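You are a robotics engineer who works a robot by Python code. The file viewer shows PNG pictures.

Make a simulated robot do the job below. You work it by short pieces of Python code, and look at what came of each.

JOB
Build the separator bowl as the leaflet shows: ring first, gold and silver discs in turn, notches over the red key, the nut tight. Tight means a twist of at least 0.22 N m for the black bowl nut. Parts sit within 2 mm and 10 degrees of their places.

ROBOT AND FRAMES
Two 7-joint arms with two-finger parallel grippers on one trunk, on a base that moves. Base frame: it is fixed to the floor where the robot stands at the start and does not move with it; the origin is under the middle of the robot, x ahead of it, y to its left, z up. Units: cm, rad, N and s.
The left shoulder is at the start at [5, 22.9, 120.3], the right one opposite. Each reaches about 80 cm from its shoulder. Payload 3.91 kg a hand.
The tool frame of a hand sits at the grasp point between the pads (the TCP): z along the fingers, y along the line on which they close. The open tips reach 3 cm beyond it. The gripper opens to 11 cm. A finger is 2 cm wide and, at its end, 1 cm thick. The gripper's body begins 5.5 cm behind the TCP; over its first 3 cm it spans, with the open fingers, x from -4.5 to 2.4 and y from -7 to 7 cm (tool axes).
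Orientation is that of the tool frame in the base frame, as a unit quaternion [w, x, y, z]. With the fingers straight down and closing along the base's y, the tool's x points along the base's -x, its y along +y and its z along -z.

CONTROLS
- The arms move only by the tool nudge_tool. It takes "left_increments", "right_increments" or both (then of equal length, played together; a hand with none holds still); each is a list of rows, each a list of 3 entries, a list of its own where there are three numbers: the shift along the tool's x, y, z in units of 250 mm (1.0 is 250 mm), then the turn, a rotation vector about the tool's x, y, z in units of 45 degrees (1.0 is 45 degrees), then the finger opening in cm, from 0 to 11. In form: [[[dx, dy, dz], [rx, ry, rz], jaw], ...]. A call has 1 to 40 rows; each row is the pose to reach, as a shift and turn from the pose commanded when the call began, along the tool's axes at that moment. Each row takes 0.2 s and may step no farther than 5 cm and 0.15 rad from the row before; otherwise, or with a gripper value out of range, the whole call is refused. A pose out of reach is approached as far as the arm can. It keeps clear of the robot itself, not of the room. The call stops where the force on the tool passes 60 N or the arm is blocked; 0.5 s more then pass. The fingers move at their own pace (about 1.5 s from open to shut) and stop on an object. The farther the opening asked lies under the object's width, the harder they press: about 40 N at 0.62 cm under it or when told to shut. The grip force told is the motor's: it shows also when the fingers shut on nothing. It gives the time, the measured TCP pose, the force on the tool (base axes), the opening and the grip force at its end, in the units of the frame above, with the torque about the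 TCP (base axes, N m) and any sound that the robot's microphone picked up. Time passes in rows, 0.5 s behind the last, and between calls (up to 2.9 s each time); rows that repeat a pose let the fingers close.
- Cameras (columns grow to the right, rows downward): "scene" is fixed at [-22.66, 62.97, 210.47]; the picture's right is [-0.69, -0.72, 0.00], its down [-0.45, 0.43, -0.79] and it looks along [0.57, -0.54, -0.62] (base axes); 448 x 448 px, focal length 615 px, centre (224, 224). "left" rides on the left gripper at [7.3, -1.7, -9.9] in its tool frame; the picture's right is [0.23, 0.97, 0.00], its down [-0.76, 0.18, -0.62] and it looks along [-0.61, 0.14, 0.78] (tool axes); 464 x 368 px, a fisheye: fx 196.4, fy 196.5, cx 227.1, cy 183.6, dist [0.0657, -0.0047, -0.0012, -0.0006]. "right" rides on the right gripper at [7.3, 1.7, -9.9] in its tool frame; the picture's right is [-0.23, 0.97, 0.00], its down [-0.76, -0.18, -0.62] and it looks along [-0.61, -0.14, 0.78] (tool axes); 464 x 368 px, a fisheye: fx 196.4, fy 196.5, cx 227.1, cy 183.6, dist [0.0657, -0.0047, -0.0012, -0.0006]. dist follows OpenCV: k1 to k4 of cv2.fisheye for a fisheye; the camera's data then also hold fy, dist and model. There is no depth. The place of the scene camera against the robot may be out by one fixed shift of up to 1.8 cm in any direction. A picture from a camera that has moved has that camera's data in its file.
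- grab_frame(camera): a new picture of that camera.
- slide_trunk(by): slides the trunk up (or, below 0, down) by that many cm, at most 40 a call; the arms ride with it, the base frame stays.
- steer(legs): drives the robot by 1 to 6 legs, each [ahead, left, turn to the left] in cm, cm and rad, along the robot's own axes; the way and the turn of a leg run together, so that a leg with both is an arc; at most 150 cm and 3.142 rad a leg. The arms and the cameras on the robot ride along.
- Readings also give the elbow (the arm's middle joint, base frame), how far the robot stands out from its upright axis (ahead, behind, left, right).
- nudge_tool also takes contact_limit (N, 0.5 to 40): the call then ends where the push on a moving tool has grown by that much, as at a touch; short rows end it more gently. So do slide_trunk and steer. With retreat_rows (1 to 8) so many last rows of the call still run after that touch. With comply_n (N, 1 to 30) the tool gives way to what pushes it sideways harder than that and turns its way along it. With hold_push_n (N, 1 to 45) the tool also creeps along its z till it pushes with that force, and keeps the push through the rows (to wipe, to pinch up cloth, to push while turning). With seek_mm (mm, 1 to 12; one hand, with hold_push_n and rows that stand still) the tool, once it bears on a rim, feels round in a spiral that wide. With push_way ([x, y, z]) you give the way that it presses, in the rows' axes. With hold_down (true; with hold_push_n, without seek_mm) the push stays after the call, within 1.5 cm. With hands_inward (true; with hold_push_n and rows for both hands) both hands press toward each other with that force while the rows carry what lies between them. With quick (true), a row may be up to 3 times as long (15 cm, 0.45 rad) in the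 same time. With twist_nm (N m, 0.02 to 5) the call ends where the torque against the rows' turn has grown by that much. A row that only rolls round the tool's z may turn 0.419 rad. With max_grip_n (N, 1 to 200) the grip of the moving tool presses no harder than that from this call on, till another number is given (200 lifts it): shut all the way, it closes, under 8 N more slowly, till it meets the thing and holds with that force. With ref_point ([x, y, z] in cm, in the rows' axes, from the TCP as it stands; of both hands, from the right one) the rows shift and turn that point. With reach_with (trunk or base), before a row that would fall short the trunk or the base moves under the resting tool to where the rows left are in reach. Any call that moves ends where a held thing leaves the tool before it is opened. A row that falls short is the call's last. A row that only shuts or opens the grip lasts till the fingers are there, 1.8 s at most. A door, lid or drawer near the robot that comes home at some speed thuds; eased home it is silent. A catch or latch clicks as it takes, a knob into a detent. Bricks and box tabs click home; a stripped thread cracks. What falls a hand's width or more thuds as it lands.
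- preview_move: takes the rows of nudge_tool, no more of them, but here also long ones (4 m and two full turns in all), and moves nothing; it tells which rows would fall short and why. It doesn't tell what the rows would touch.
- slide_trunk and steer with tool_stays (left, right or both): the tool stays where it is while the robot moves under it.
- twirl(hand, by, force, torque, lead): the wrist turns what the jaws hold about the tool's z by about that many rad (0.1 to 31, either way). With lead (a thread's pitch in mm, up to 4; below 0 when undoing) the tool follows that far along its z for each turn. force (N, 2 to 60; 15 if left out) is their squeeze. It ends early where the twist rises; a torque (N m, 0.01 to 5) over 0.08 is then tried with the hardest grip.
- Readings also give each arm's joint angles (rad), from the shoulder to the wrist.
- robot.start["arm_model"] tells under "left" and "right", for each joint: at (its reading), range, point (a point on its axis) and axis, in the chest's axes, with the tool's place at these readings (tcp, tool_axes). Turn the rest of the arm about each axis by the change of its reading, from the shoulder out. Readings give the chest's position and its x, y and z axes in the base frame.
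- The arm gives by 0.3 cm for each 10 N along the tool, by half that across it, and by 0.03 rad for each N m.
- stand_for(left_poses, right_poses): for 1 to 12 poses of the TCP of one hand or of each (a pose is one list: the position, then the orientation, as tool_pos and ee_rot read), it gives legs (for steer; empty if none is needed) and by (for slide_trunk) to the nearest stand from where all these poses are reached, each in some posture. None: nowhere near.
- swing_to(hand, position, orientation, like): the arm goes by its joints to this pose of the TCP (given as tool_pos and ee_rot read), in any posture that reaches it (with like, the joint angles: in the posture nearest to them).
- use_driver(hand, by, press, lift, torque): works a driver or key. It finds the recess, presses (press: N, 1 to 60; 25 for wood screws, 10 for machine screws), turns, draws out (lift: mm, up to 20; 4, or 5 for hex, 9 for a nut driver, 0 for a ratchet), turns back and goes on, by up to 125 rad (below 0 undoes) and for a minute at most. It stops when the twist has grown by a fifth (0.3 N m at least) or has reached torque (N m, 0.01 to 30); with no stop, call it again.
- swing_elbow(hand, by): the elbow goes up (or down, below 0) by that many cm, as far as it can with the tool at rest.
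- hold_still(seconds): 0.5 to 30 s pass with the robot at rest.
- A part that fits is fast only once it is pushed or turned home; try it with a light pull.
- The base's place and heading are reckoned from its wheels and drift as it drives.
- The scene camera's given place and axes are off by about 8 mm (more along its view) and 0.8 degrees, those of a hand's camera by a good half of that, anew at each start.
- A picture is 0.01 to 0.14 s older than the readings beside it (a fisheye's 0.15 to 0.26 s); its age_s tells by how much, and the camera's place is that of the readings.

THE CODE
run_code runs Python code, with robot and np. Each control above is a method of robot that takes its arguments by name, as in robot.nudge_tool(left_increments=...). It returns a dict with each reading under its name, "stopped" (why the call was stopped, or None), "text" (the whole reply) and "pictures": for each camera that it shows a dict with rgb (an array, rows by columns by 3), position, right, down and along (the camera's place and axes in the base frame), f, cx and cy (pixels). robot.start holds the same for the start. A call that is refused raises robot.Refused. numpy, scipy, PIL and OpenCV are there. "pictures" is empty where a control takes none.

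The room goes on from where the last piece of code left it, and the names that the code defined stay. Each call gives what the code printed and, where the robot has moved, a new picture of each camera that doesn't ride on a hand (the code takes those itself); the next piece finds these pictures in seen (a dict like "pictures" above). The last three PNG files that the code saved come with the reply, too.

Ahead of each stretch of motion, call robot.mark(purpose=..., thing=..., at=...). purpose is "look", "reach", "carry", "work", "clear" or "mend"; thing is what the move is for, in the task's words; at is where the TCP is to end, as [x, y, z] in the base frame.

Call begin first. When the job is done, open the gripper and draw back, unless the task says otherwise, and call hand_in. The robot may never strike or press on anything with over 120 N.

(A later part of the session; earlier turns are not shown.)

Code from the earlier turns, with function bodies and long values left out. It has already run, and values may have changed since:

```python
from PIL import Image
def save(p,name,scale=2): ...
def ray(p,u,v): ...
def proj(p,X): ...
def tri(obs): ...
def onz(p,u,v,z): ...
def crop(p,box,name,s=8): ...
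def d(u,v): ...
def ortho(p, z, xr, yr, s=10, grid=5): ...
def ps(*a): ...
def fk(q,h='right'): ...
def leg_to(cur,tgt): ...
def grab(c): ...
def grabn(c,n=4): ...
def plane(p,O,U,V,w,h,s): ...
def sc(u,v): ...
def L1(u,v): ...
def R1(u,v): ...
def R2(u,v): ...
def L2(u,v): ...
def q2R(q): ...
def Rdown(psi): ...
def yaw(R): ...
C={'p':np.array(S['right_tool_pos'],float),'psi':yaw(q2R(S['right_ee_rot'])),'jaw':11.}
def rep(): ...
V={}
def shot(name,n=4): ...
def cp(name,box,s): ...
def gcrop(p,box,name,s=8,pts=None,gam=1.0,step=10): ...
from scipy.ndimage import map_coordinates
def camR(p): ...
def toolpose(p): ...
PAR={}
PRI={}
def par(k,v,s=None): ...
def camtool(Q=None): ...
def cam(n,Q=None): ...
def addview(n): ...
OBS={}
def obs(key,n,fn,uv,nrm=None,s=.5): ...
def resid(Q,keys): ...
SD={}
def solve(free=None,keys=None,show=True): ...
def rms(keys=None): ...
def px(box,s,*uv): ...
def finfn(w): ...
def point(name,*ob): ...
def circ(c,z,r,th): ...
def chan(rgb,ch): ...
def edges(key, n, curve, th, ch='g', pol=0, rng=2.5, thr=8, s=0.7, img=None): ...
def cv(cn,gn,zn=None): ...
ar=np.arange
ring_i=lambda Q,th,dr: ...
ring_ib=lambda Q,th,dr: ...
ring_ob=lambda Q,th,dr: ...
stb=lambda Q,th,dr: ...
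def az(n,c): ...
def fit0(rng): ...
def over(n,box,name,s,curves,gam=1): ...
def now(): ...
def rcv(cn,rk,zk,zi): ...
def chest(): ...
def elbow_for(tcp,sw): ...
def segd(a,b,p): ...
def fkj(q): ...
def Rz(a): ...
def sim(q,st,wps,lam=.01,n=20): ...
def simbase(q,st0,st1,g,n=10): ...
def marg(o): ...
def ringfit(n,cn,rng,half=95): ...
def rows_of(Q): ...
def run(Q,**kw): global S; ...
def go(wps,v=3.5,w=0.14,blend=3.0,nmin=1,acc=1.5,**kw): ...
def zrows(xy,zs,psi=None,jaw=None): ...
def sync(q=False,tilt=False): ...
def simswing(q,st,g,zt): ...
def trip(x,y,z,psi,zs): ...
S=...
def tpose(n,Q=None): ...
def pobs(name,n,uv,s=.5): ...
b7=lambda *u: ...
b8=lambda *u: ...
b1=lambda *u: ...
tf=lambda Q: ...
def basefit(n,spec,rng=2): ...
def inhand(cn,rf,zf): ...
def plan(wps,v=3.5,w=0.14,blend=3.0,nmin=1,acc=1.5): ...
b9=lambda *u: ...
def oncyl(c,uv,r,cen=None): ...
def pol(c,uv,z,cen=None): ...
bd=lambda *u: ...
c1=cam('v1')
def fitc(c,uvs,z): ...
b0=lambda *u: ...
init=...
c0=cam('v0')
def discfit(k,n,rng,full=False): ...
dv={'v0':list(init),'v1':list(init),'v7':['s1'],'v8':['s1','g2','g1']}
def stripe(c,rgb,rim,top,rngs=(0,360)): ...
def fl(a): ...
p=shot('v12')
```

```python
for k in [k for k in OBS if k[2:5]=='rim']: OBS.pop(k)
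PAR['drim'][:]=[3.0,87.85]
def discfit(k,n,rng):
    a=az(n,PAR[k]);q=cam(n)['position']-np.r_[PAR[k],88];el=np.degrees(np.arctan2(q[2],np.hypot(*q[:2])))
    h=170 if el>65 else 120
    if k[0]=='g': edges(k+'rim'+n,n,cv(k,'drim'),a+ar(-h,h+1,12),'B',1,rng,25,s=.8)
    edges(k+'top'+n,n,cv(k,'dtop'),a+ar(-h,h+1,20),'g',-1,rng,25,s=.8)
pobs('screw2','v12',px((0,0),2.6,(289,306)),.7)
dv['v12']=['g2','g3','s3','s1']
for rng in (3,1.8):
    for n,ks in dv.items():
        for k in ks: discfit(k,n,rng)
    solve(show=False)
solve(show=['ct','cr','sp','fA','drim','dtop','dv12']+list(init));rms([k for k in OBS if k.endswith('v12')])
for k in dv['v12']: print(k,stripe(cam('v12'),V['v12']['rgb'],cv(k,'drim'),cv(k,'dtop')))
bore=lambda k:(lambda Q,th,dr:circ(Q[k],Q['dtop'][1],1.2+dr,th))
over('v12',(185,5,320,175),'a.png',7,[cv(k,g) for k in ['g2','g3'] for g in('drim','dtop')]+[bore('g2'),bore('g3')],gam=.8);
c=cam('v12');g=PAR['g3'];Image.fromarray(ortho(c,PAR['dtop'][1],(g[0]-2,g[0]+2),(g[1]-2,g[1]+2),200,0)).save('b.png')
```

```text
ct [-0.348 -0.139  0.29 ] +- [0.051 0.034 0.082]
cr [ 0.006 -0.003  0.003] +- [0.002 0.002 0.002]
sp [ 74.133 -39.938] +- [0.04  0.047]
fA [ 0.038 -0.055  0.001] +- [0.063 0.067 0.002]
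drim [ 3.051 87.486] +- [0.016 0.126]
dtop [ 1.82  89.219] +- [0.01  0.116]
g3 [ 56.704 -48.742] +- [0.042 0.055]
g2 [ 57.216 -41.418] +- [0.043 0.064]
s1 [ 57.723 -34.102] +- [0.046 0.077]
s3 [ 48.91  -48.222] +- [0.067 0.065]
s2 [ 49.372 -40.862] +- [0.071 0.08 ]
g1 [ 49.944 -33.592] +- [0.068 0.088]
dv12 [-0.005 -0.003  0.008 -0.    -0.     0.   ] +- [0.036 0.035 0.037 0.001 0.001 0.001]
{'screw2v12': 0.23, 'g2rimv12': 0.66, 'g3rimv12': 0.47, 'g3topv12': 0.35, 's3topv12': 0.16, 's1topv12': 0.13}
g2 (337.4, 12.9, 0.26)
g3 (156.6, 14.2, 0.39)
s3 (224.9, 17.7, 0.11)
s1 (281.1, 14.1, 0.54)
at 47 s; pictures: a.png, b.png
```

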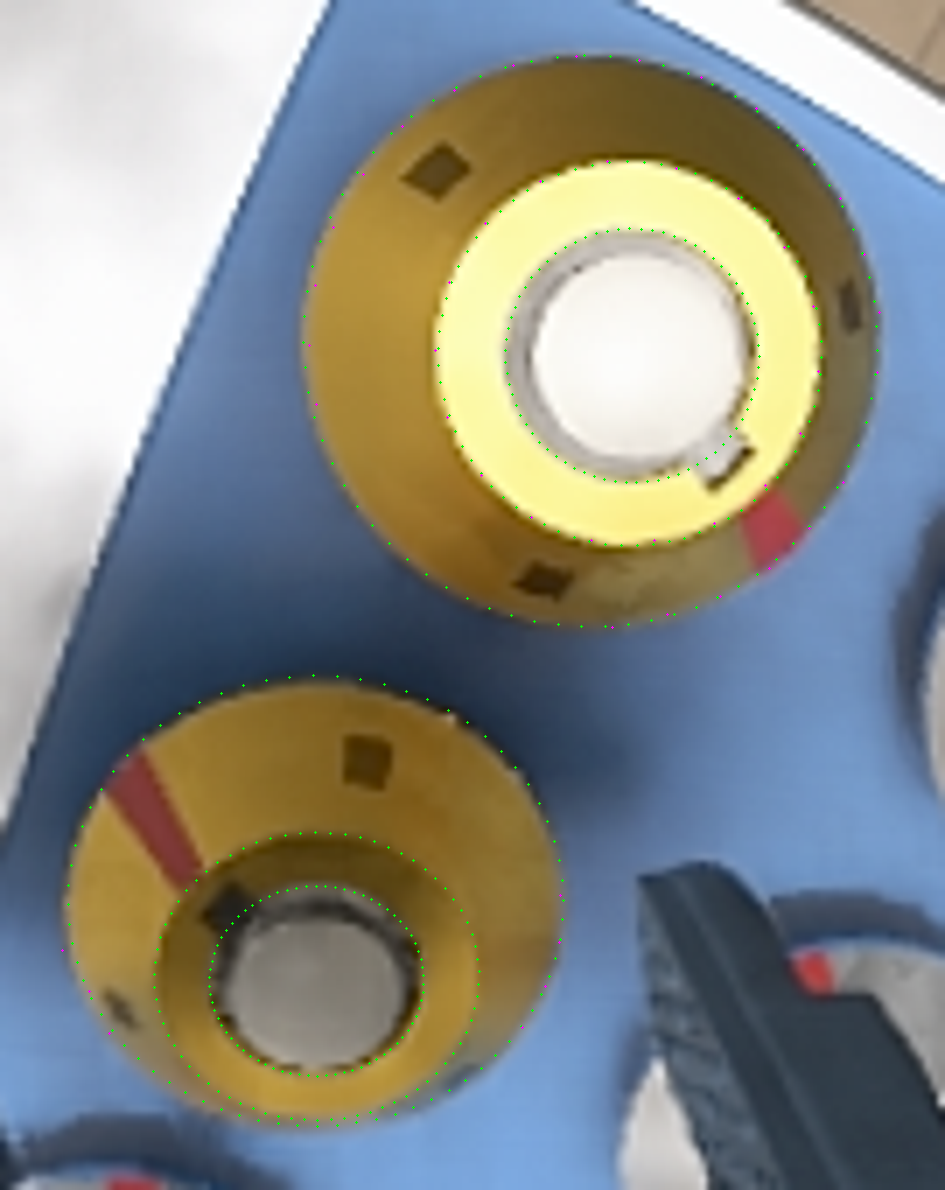

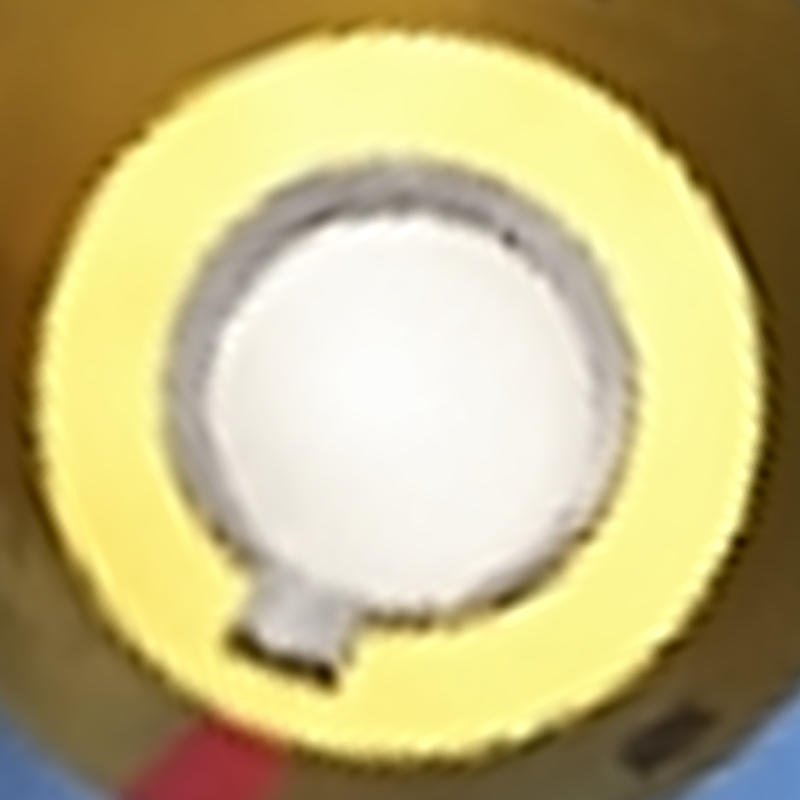

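```python
ZG=90.22
T=C['p'][:2]+PAR['g2']-tpose('v12')[0][:2];dz=C['p'][2]-tpose('v12')[0][2]
go([((*T,ZG+dz),None,None)],v=1.5)
print(now()[0])
run(zrows(C['p'],[C['p'][2]]*3,None,0),max_grip_n=8)
p=shot('v13');print(toolpose(p)[0]);addview('v13')
over('v13',(150,80,310,230),'a.png',7,[cv('g2',g) for g in('drim','dtop')]+[bore('g2')],gam=.7);
```

```text
t 48.1 stopped None pos [57.13, -41.34, 90.45] meas-cmd [-0.016  0.079  0.12 ] yaw 302.36 cmd 303.00 tilt [ 0. -0.]
  F [-0.2, -0.6, 0.2] T [0.01, 0.03, 0.01] w 6.95 gf 0.1 q [1.454, 1.454, -1.819, 2.028, -1.751, 1.251, -2.567] elbow [82.18, -55.2, 119.12] chest z 120.29
   {"right joints allow a turn about the tool's z of": [5.585, -0.349]}
[ 57.115 -41.299  90.433]
t 49.9 stopped None pos [57.13, -41.35, 90.44] meas-cmd [-0.016  0.069  0.11 ] yaw 302.36 cmd 303.00 tilt [-0.055 -0.1  ]
  F [0.7, 0.2, 0.3] T [0.04, 0.02, 0.03] w 5.85 gf 8.7 q [1.454, 1.454, -1.817, 2.028, -1.751, 1.251, -2.569] elbow [82.15, -55.29, 118.82] chest z 120.29
   {'left_mean force': [-0.02, -0.04, -0.17], 'right_mean force': [0.07, -0.07, 0.11], "right joints allow a turn about the tool's z of": [5.585, -0.349]}
[ 57.111 -41.303  90.433]
at 50 s; pictures: scene, a.png
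```

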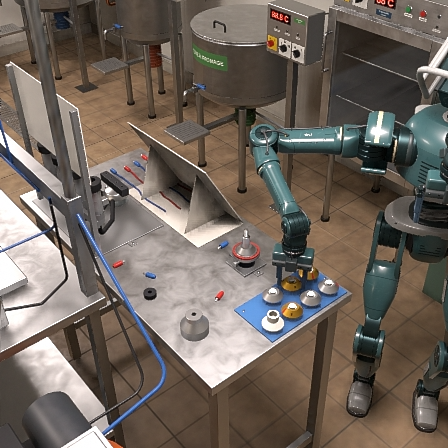

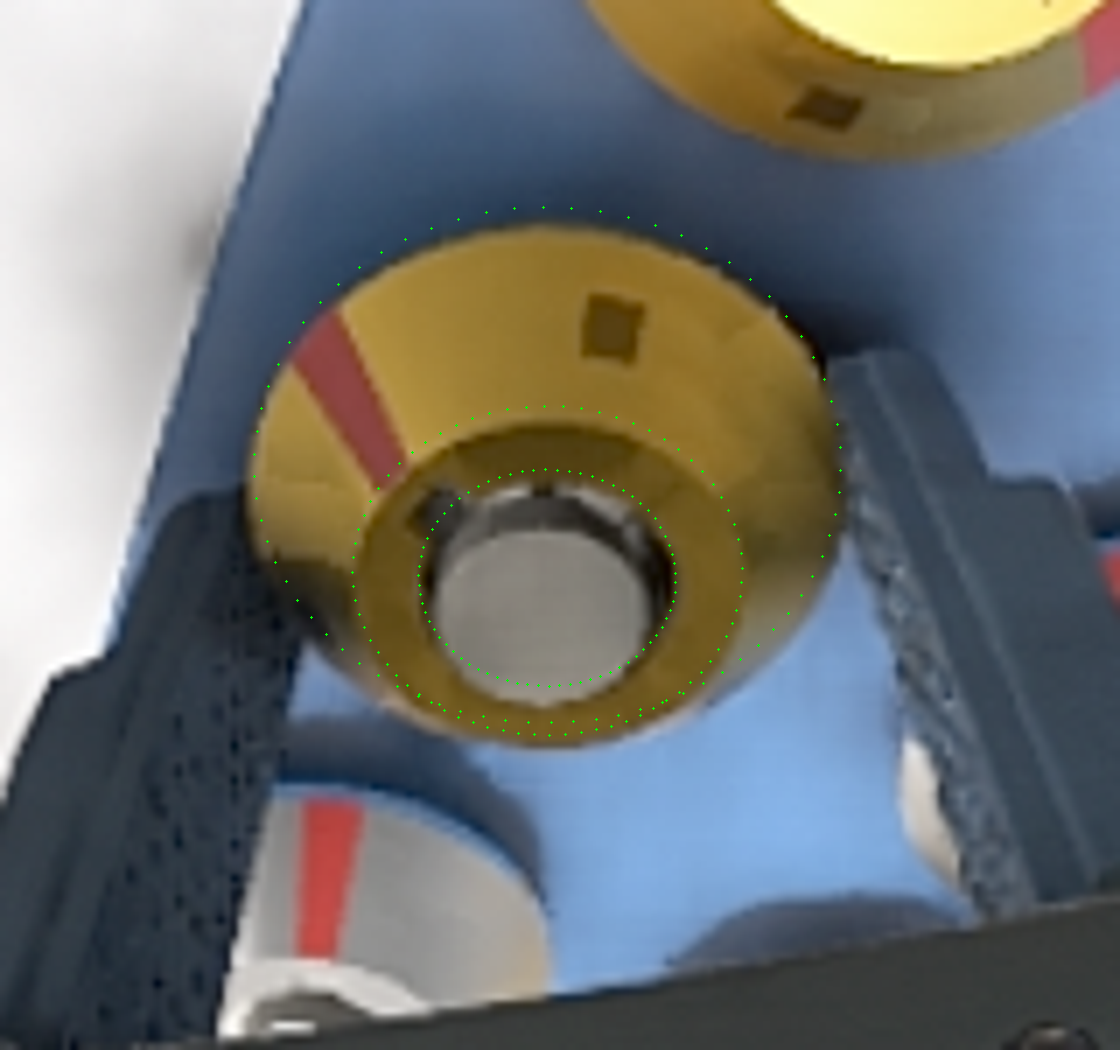

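```python
KEY=265.5
def disc_h(tag,img,gold,first=True):
    cn='h'+tag
    if first: par(cn,[0,0,1.0,0,0],[1,.04,1,.05,.02])
    top=inhand(cn,lambda Q:Q['dtop'][0],lambda Q:0);rim=inhand(cn,lambda Q:Q['drim'][0],lambda Q:Q['dtop'][1]-Q['drim'][1])
    for rng in ((5,3,1.8) if first else (3,1.8)):
        edges(cn+'t',None,top,13+np.r_[ar(-100,101,10),ar(160,201,10)],'g',0,rng,8,img=img)
        edges(cn+'r',None,rim,13+ar(-80,70,8),'g',0,rng,8,img=img)
        ks=[k for k in(cn+'t',cn+'r') if k in OBS];solve([cn],ks,show=False)
    st=stripe(cam(None),V[img]['rgb'],rim,top);print(cn,PAR[cn],SD[cn],'stripe(tool)',st);rms(ks)
    return top,rim,st[0]
def showh(img,cs,name,extra=[],box=(160,90,300,220),s=8,gam=.7):
    pts=[np.vstack([proj(cam(None),f(PAR,ar(0,360,6),0)) for f in cs])]
    if extra: pts.append(np.vstack([proj(cam(img),f(PAR,ar(0,360,8),0)) for f in extra]))
    gcrop(V[img],box,name,s,pts,gam)
top,rim,sa=disc_h('g2','v13',True);print('world stripe',(yaw(tpose('v13')[1])-sa)%360,'top z',tpose('v13')[0][2]-PAR['hg2'][2])
psi=KEY+((sa+180)%360-180);T=PAR['sp']-(Rdown(psi)@PAR['hg2'][:3])[:2];print(psi,T)
robot.mark(purpose='carry',thing='gold disc',at=fl([*T,94.8]))
go([((*C['p'][:2],94),None,None),((67,-40.5,103.6),None if 0 else psi+22,None),((*T,103.8),psi,None),((*T,101.3),psi,None)],v=3,blend=2,acc=2.5)
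p=shot('v14');print(toolpose(p)[0]);addview('v14')
top,rim,sa=disc_h('g2','v14',True,False)
showh('v14',[top,rim],'a.png',[cv('sp','tp'),cv('sp','fl')],box=(160,50,300,220),s=7)
```

```text
hg2 [ 0.018 -0.035  1.144  0.01   0.017] [0.025 0.015 0.053 0.011 0.012] stripe(tool) (324.8, 13.5, 0.28)
{'hg2t': 0.22, 'hg2r': 0.48}
world stripe 337.6566677750624 top z 89.28966700474982
230.3 [ 74.117 -39.901]
t 53.2 stopped None pos [74.17, -39.94, 101.38] meas-cmd [ 0.053 -0.039  0.08 ] yaw 229.95 cmd 230.30 tilt [-0.056 -0.152]
  F [0.0, -0.2, 0.1] T [0.02, 0.01, 0.0] w 5.85 gf 8.5 q [1.744, 1.881, -1.696, 1.902, -1.609, 1.623, -1.888] elbow [88.09, -66.5, 118.47] chest z 120.32
   {"right joints allow a turn about the tool's z of": [4.887, -1.047]}
[ 74.242 -40.017 101.276]
hg2 [ 0.066 -0.026  1.081  0.01   0.009] [0.023 0.013 0.049 0.011 0.011] stripe(tool) (324.7, 14.3, 0.39)
{'hg2t': 0.21, 'hg2r': 0.49}
at 53 s; pictures: scene, a.png
```

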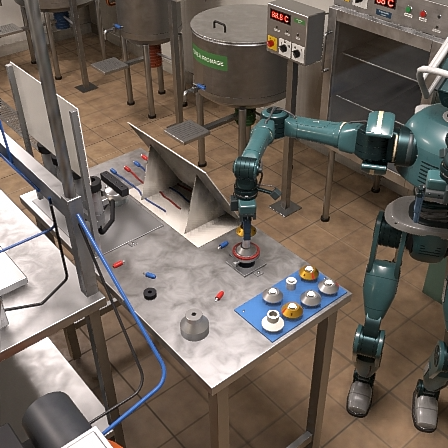

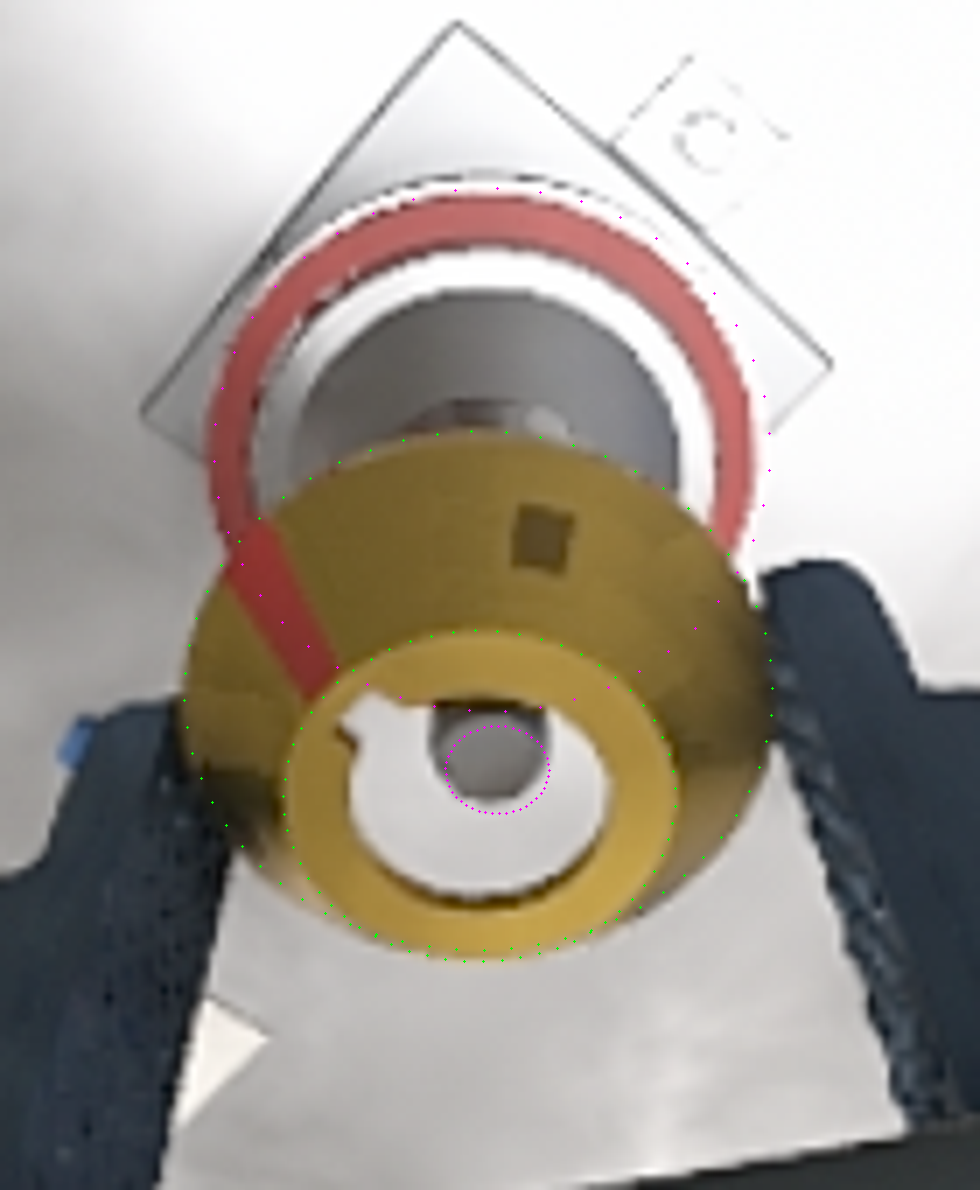

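```python
PRI['dv14']=(np.zeros(6),np.array([.15,.15,.2,.002,.002,.005]))
b14=lambda *u:px((160,50),7,*u)
pobs('pc1','v14',b14((457,20)));pobs('pc2','v14',b14((139,411)));pobs('pc3','v14',b14((834,363)));pobs('screw2','v14',b14((706,141)))
obs('topv14','v14',tf,b14((490,757)))
solve(['dv14'],[k for k in OBS if k.endswith('v14')])
basefit('v14',{'cb':ar(160,290,10)});solve(['dv14'],[k for k in OBS if k.endswith('v14')]);rms([k for k in OBS if k.endswith('v14')])
t,R=tpose('v14');print('disc centre',t+R@PAR['hg2'][:3],PAR['sp'],'notch',(yaw(R)-sa)%360)
go([((*C['p'][:2],98.5),None,None)],v=1.2)
p=shot('v15');print(toolpose(p)[0]);addview('v15')
par('sh',[.93,96.9]);par('sh2',[1.14,96.7])
showh('v15',[top,rim],'a.png',[cv('sp','tp'),cv('sp','fl'),cv('sp','sh')],box=(160,50,300,220),s=7)
```

```text
dv14 [0.065 0.161 0.019 0.001 0.    0.002] +- [0.039 0.04  0.088 0.002 0.002 0.004]
dv14 [0.045 0.143 0.045 0.002 0.    0.001] +- [0.032 0.032 0.082 0.002 0.002 0.004]
{'pc1v14': 0.1, 'pc2v14': 0.61, 'pc3v14': 0.17, 'screw2v14': 0.08, 'topv14': 0.23, 'cbv14': 0.15}
disc centre [ 74.267 -39.939 100.24 ] [ 74.133 -39.938] notch 265.34046361119624
t 54.5 stopped None pos [74.24, -39.9, 98.54] meas-cmd [0.123 0.001 0.04 ] yaw 229.95 cmd 230.30 tilt [-0.056 -0.152]
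  F [0.3, 0.4, -1.0] T [0.02, 0.0, 0.01] w 5.85 gf 7.5 q [1.702, 1.88, -1.758, 1.899, -1.628, 1.524, -1.888] elbow [87.88, -66.53, 118.97] chest z 120.32
   {"right joints allow a turn about the tool's z of": [4.887, -1.047]}
[ 74.14  -39.934  98.439]
at 55 s; pictures: scene, a.png
```

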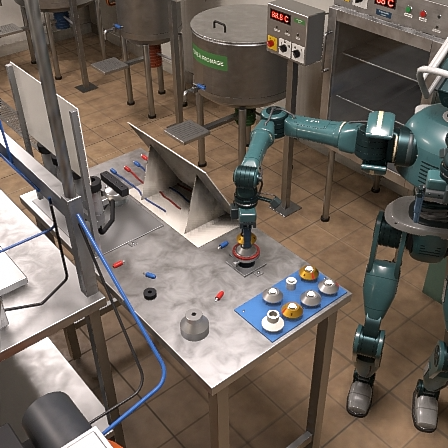

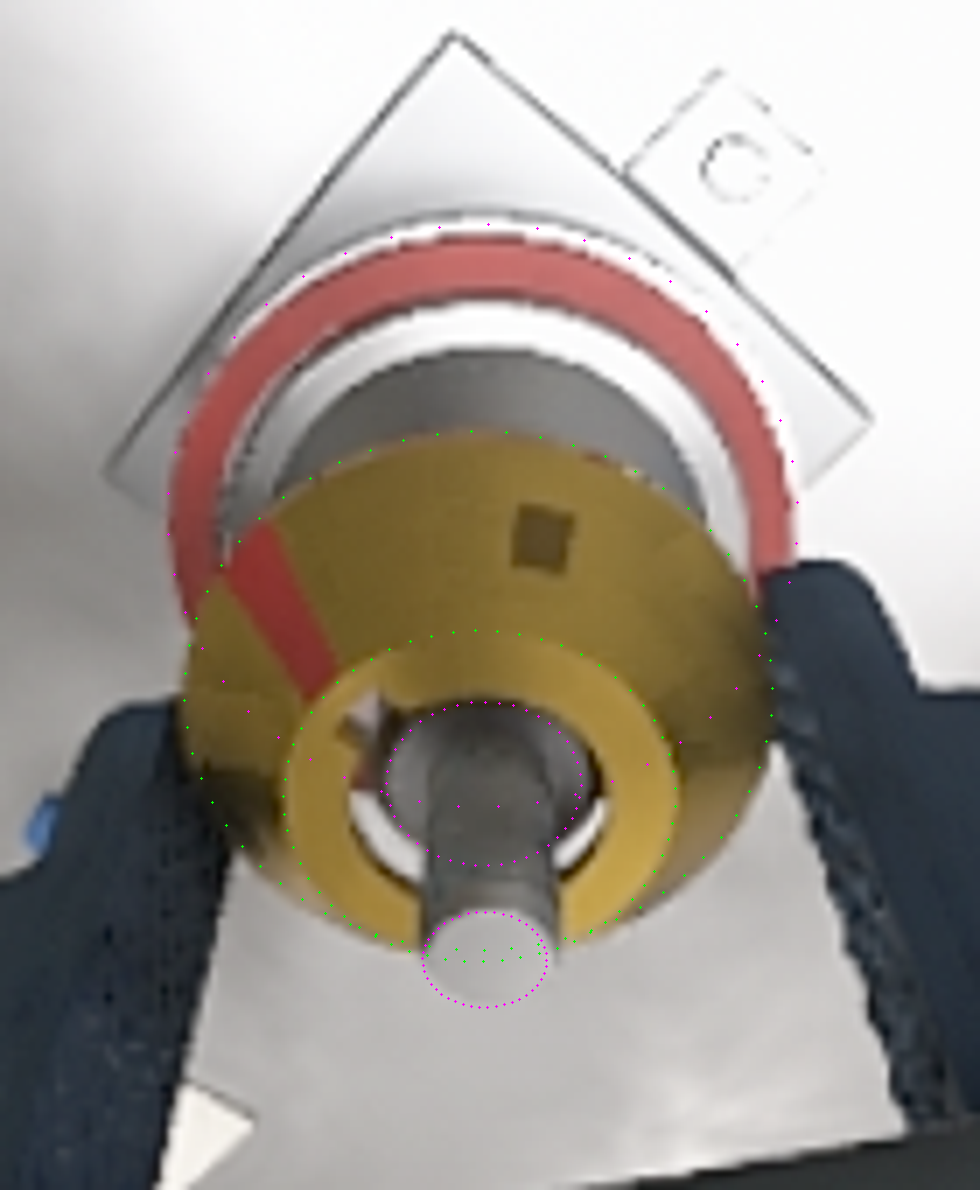

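```python
pobs('pc1','v15',b14((454,30)));pobs('pc2','v15',b14((103,471)));pobs('pc3','v15',b14((876,418)));pobs('screw2','v15',b14((735,170)))
PRI['dv15']=(np.zeros(6),np.array([.08,.08,.06,.0015,.0015,.003]))
solve(['dv15'],[k for k in OBS if k.endswith('v15')],show=False)
basefit('v15',{'cb':ar(160,290,10)});solve(['dv15'],[k for k in OBS if k.endswith('v15')])
t,R=tpose('v15');e=PAR['sp']-(t+R@PAR['hg2'][:3])[:2];print('err',e,'notch',(yaw(R)-sa)%360)
T=C['p'][:2]+e*.8
run(zrows(T,np.r_[98.3,98.1,97.9,97.7,97.3,96.8,96.35,96.1,95.9,95.7,95.4,95.15,95.0,94.88,94.78]),contact_limit=3)
p=shot('v16');print(toolpose(p)[0]);addview('v16')
showh('v16',[top,rim],'a.png',[cv('sp','tp'),cv('sp','fl'),cv('sp','sh')],box=(150,70,310,230),s=7)
```

```text
dv15 [ 0.073  0.01  -0.023  0.    -0.001  0.001] +- [0.024 0.024 0.056 0.001 0.002 0.003]
err [-0.06   0.052] notch 265.379450848107
t 55.9 stopped stopped in row 4 (right hand): the force on the tool changed by as much as was asked; the commanded pose now lies on the row's line, as far along as the tool got pos [74.08, -39.85, 97.99] meas-cmd [0.011 0.01  3.21 ] yaw 230.16 cmd 230.30 tilt [0.055 0.152]
  F [-0.3, 0.8, -0.8] T [-0.02, -0.02, 0.0] w 5.86 gf 7.6 q [1.691, 1.876, -1.763, 1.901, -1.63, 1.508, -1.883] elbow [88.34, -66.24, 119.25] chest z 120.32
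   {"right joints allow a turn about the tool's z of": [4.887, -1.047], 'stopped in row 4 (right hand)': "the force on the tool changed by as much as was asked; the commanded pose now lies on the row's line, as far along as the tool got"}
sync [-0.063 -0.131  3.177] -0.27 tilt [0.022 0.062]
[ 74.006 -39.991  97.957]
at 56 s; pictures: scene, a.png
```

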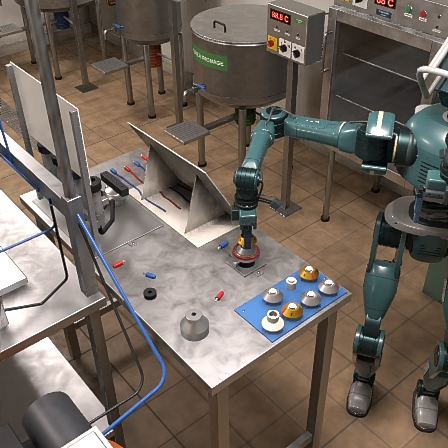

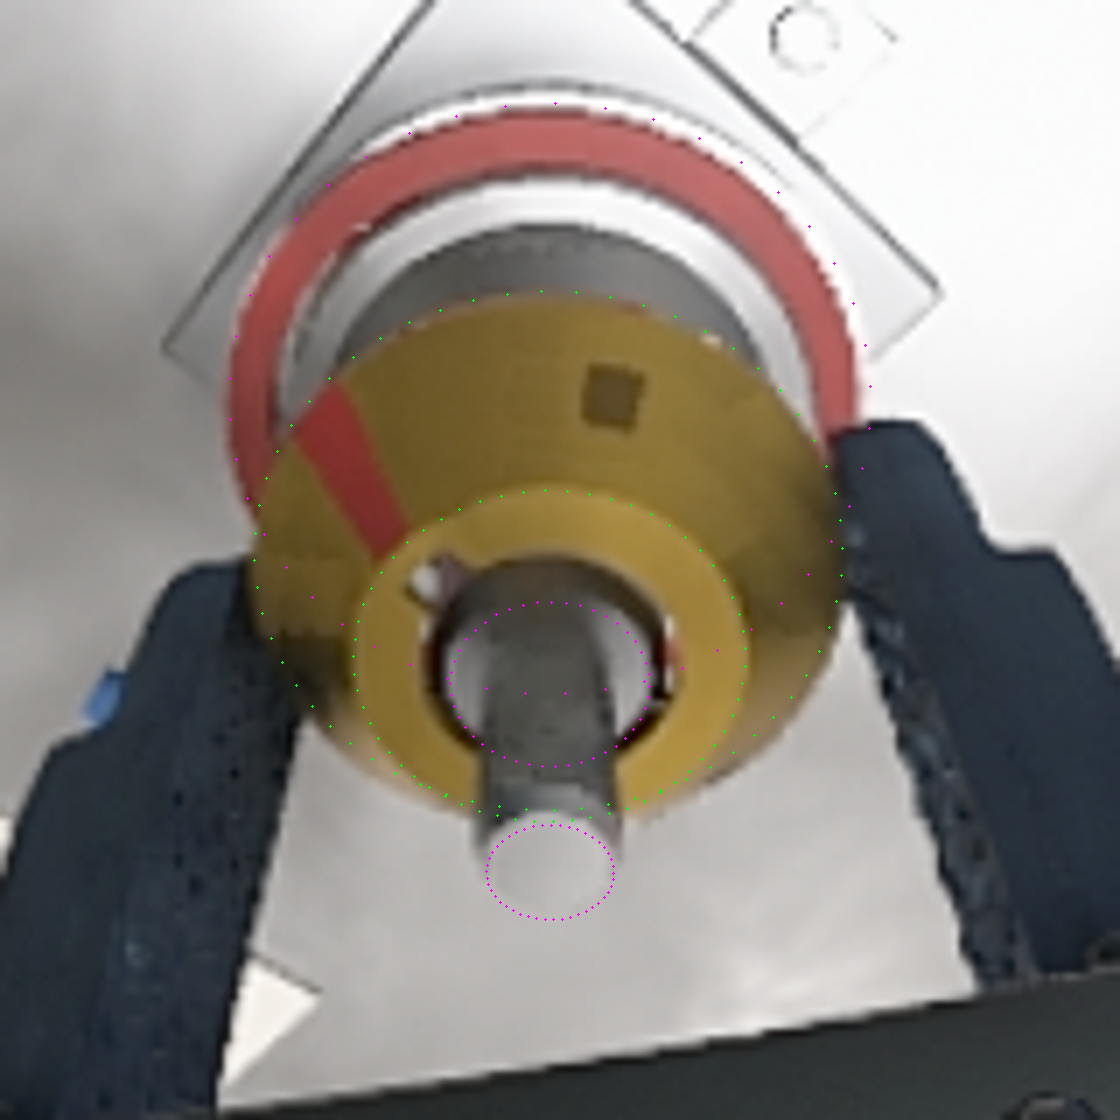

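```python
pobs('pc2','v16',b9((161,347)));pobs('pc3','v16',b9((944,295)));pobs('screw2','v16',b9((804,37)))
PRI['dv16']=(np.zeros(6),np.array([.15,.15,.06,.0015,.0015,.003]))
solve(['dv16'],[k for k in OBS if k.endswith('v16')],show=False)
basefit('v16',{'cb':ar(165,280,10)});solve(['dv16'],[k for k in OBS if k.endswith('v16')])
t,R=tpose('v16');e=PAR['sp']-(t+R@PAR['hg2'][:3])[:2];print('t',t,'err',e,'tool',R.T@np.r_[e,0])
def fkw():
    c,A=chest();x,R,_,_=fkj(S['right_joint angles']);return c+A@x
print('fk',fkw(),S['chest position'],S['robot x, y, heading'])
c=cam('v16');th=ar(0,360,8)
h=PAR['hg2'];boreh=inhand('hg2',lambda Q:1.19,lambda Q:0)
gcrop(V['v16'],(200,135,260,210),'a.png',15,[proj(cam(None),boreh(PAR,th,0)),proj(c,cv('sp','sh')(PAR,th,0)),proj(c,cv('sp','sh2')(PAR,th,0)),proj(c,cv('sp','tp')(PAR,th,0))],gam=.55)
c=cam('v9');gcrop(V['v9'],(195,160,260,230),'b.png',15,[proj(c,cv('sp','sh')(PAR,th,0)),proj(c,cv('sp','sh2')(PAR,th,0)),proj(c,cv('sp','tp')(PAR,th,0))],gam=.55);
```

```text
dv16 [ 0.097  0.105 -0.018  0.    -0.     0.001] +- [0.025 0.026 0.056 0.001 0.001 0.003]
t [ 74.103 -39.885  97.939] err [0.053 0.014] tool [-0.045 -0.032  0.   ]
fk [ 73.921 -39.869  98.096] [41.27, -91.16, 120.32] [41.43, -91.23, 2.103]
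at 56 s; pictures: a.png, b.png
```

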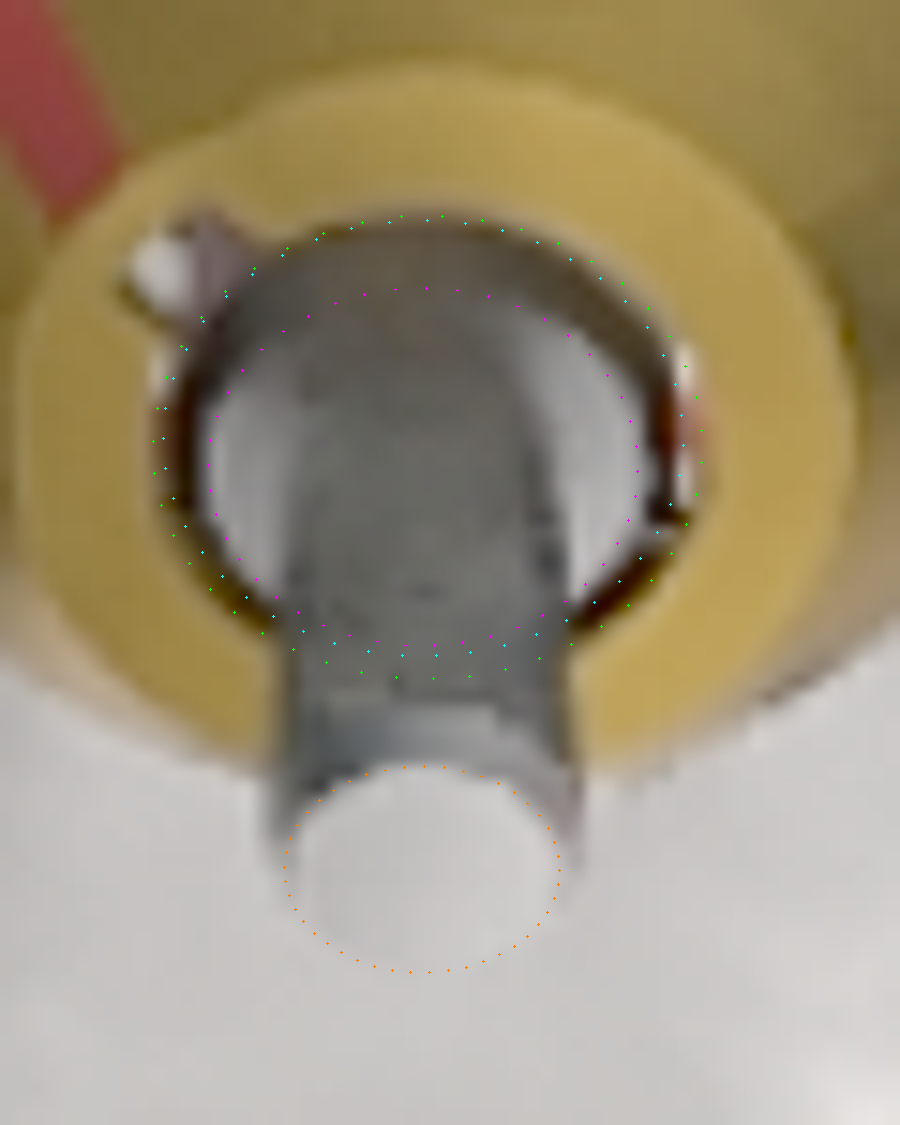

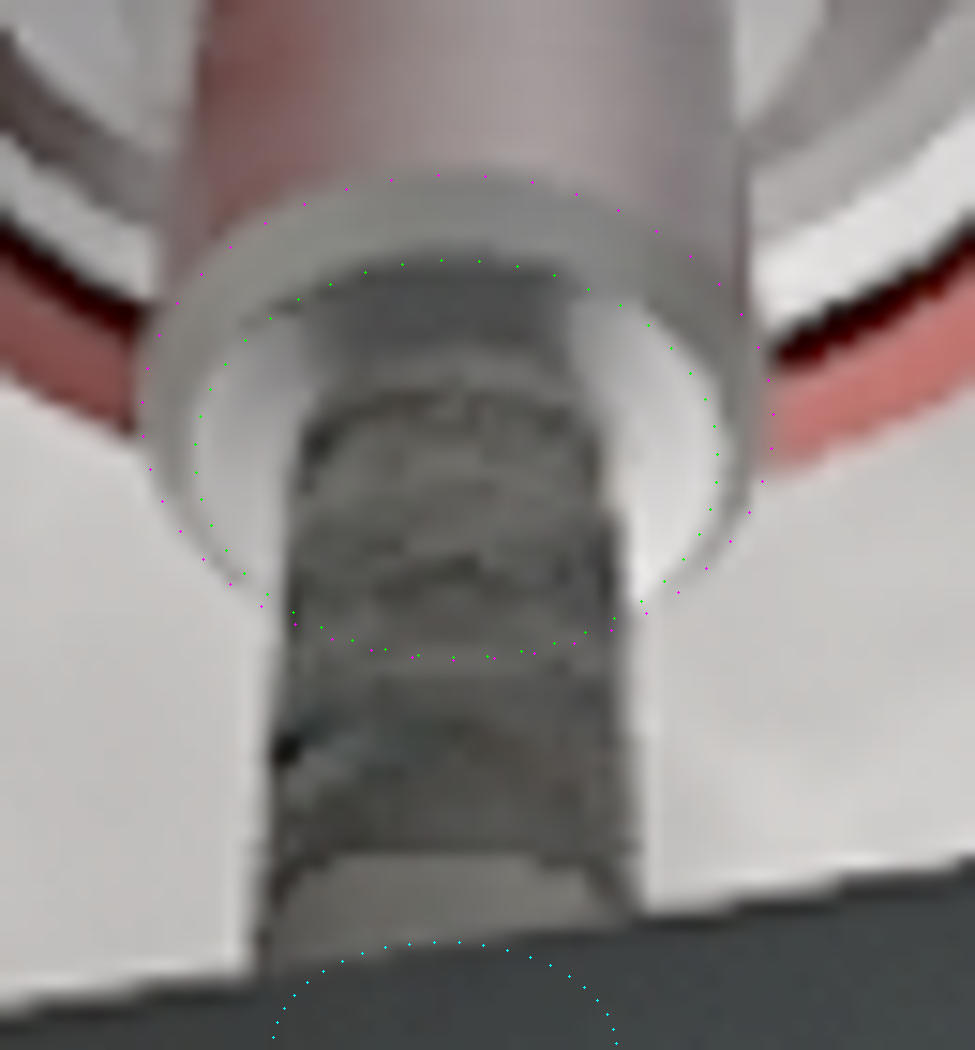

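```python
def run(Q,**kw):
    global S
    rows=rows_of(Q)
    pv=robot.preview_move(right_increments=rows)['text']
    if 'every row is in reach' not in pv: raise RuntimeError(pv)
    S=robot.nudge_tool(right_increments=rows,**kw)
    C['p']=Q[-1,:3].copy();C['psi']=Q[-1,3];C['jaw']=Q[-1,4];C['tl']=np.eye(3)
    if S['stopped']:
        t,R=now();t=(t+S['right_tool_pos'])/2
        if np.linalg.norm(t[:2]-C['p'][:2])<.35: C['p'][2]=t[2]
        else: sync()
    rep();return S
def rep():
    R=q2R(S['right_ee_rot'])
    print('t',S['t'],'stopped',(S['stopped'] or '')[:90],'pos',S['right_tool_pos'],'meas-cmd',np.array(S['right_tool_pos'])-C['p'],'yaw %.2f cmd %.2f'%(yaw(R),C['psi']),'tilt',np.degrees(R[:2,2]))
    print('  F',S['right_ft_force'],S.get('right_mean force',''),'T',S['right_torque'],'w',S['right_width'],'gf',S['right_finger_force'],'q',S['right_joint angles'],'elbow',S['right_elbow'],'chest z',S['chest position'][2])
    ex={k:v for k,v in S.items() if k not in robot.start and 'mean force' not in k and 'joints allow' not in k and not k.startswith('stopped in')}
    if ex: print('  ',ex)
C['p'][:2]=T;T=T+[.055,.015];print(T)
run(zrows(T,np.r_[97.9,97.78,97.6,97.3,96.8,96.35,96.1,95.9,95.7,95.4,95.15,95.0,94.88,94.78]),contact_limit=4.5)
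p=shot('v17');print(toolpose(p)[0]);addview('v17')
showh('v17',[top,rim],'a.png',[cv('sp','tp'),cv('sp','fl'),cv('sp','sh')],box=(150,70,310,230),s=7)
```

```text
[ 74.124 -39.845]
t 59.1 stopped  pos [74.01, -39.91, 94.96] meas-cmd [-0.114 -0.065  0.18 ] yaw 230.05 cmd 230.30 tilt [0.104 0.048]
  F [0.6, 0.0, 0.0]  T [0.02, -0.02, -0.01] w 5.83 gf 8.2 q [1.644, 1.861, -1.833, 1.881, -1.651, 1.395, -1.881] elbow [87.84, -65.85, 119.23] chest z 120.32
[ 74.073 -39.831  94.789]
at 59 s; pictures: scene, a.png
```

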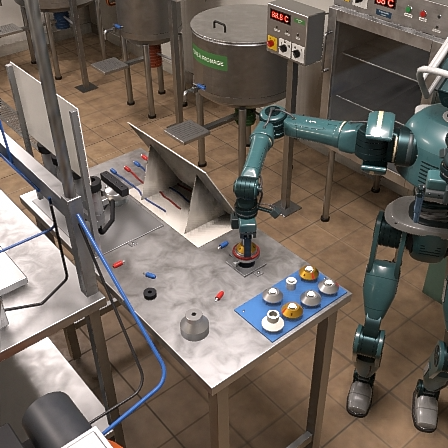

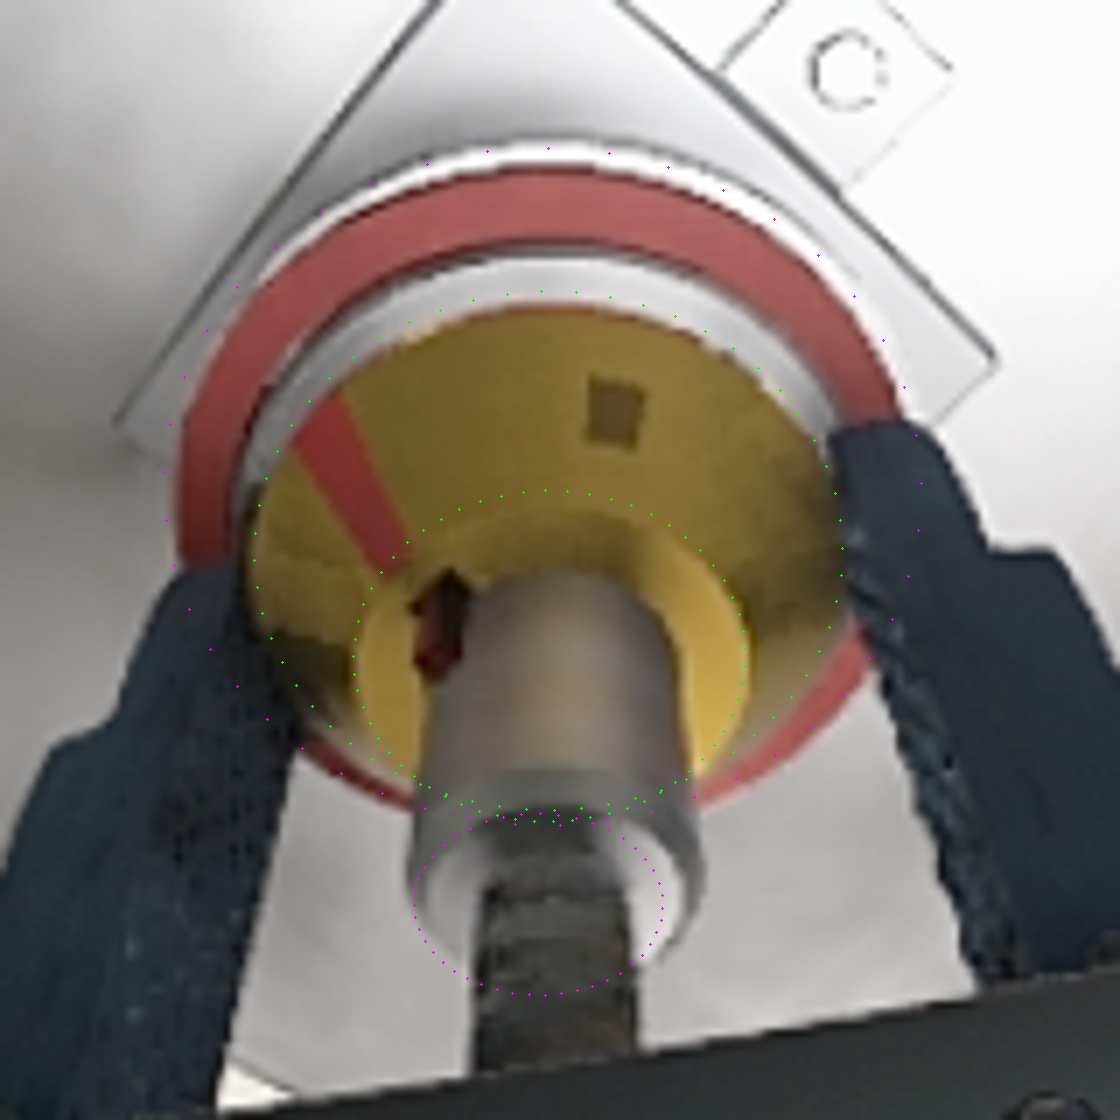

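```python
robot.mark(purpose='clear',thing='gold disc',at=fl([*C['p'][:2],103.5]))
run(zrows(C['p'],[C['p'][2]],None,7.0))
p=shot('v18');addview('v18');gcrop(p,(150,70,310,230),'b.png',7,gam=.7)
robot.mark(purpose='reach',thing='silver disc',at=fl([*PAR['s1'],90.4]))
go([((*C['p'][:2],104.2),None,None),((66,-37,102.5),None,None),((*PAR['s1'],95),228,7.0),((*PAR['s1'],91.8),228,7.0)],blend=2,acc=2.5)
p=shot('v19');print(toolpose(p)[0]);addview('v19')
over('v19',(100,0,400,230),'a.png',4,[cv(k,g) for k in ['s1','g1','s2'] for g in('drim','dtop')],gam=.8);
```

```text
t 59.7 stopped  pos [74.01, -39.92, 94.95] meas-cmd [-0.114 -0.075  0.17 ] yaw 230.05 cmd 230.30 tilt [0.104 0.048]
  F [-0.2, -0.2, 0.2] [0.03, 0.1, -0.04] T [-0.01, 0.01, -0.01] w 6.97 gf 0.1 q [1.644, 1.861, -1.833, 1.881, -1.651, 1.395, -1.881] elbow [87.84, -65.85, 119.23] chest z 120.32
t 62.6 stopped  pos [57.73, -34.12, 92.02] meas-cmd [ 0.007 -0.018  0.22 ] yaw 227.39 cmd 228.00 tilt [-0.059 -0.151]
  F [0.2, 0.0, -0.8]  T [-0.01, -0.01, 0.02] w 6.97 gf 0.1 q [1.485, 1.351, -1.766, 1.747, -1.639, 1.302, -1.461] elbow [79.73, -52.77, 118.98] chest z 120.3
[ 57.673 -34.205  91.922]
at 63 s; pictures: scene, b.png, a.png
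```

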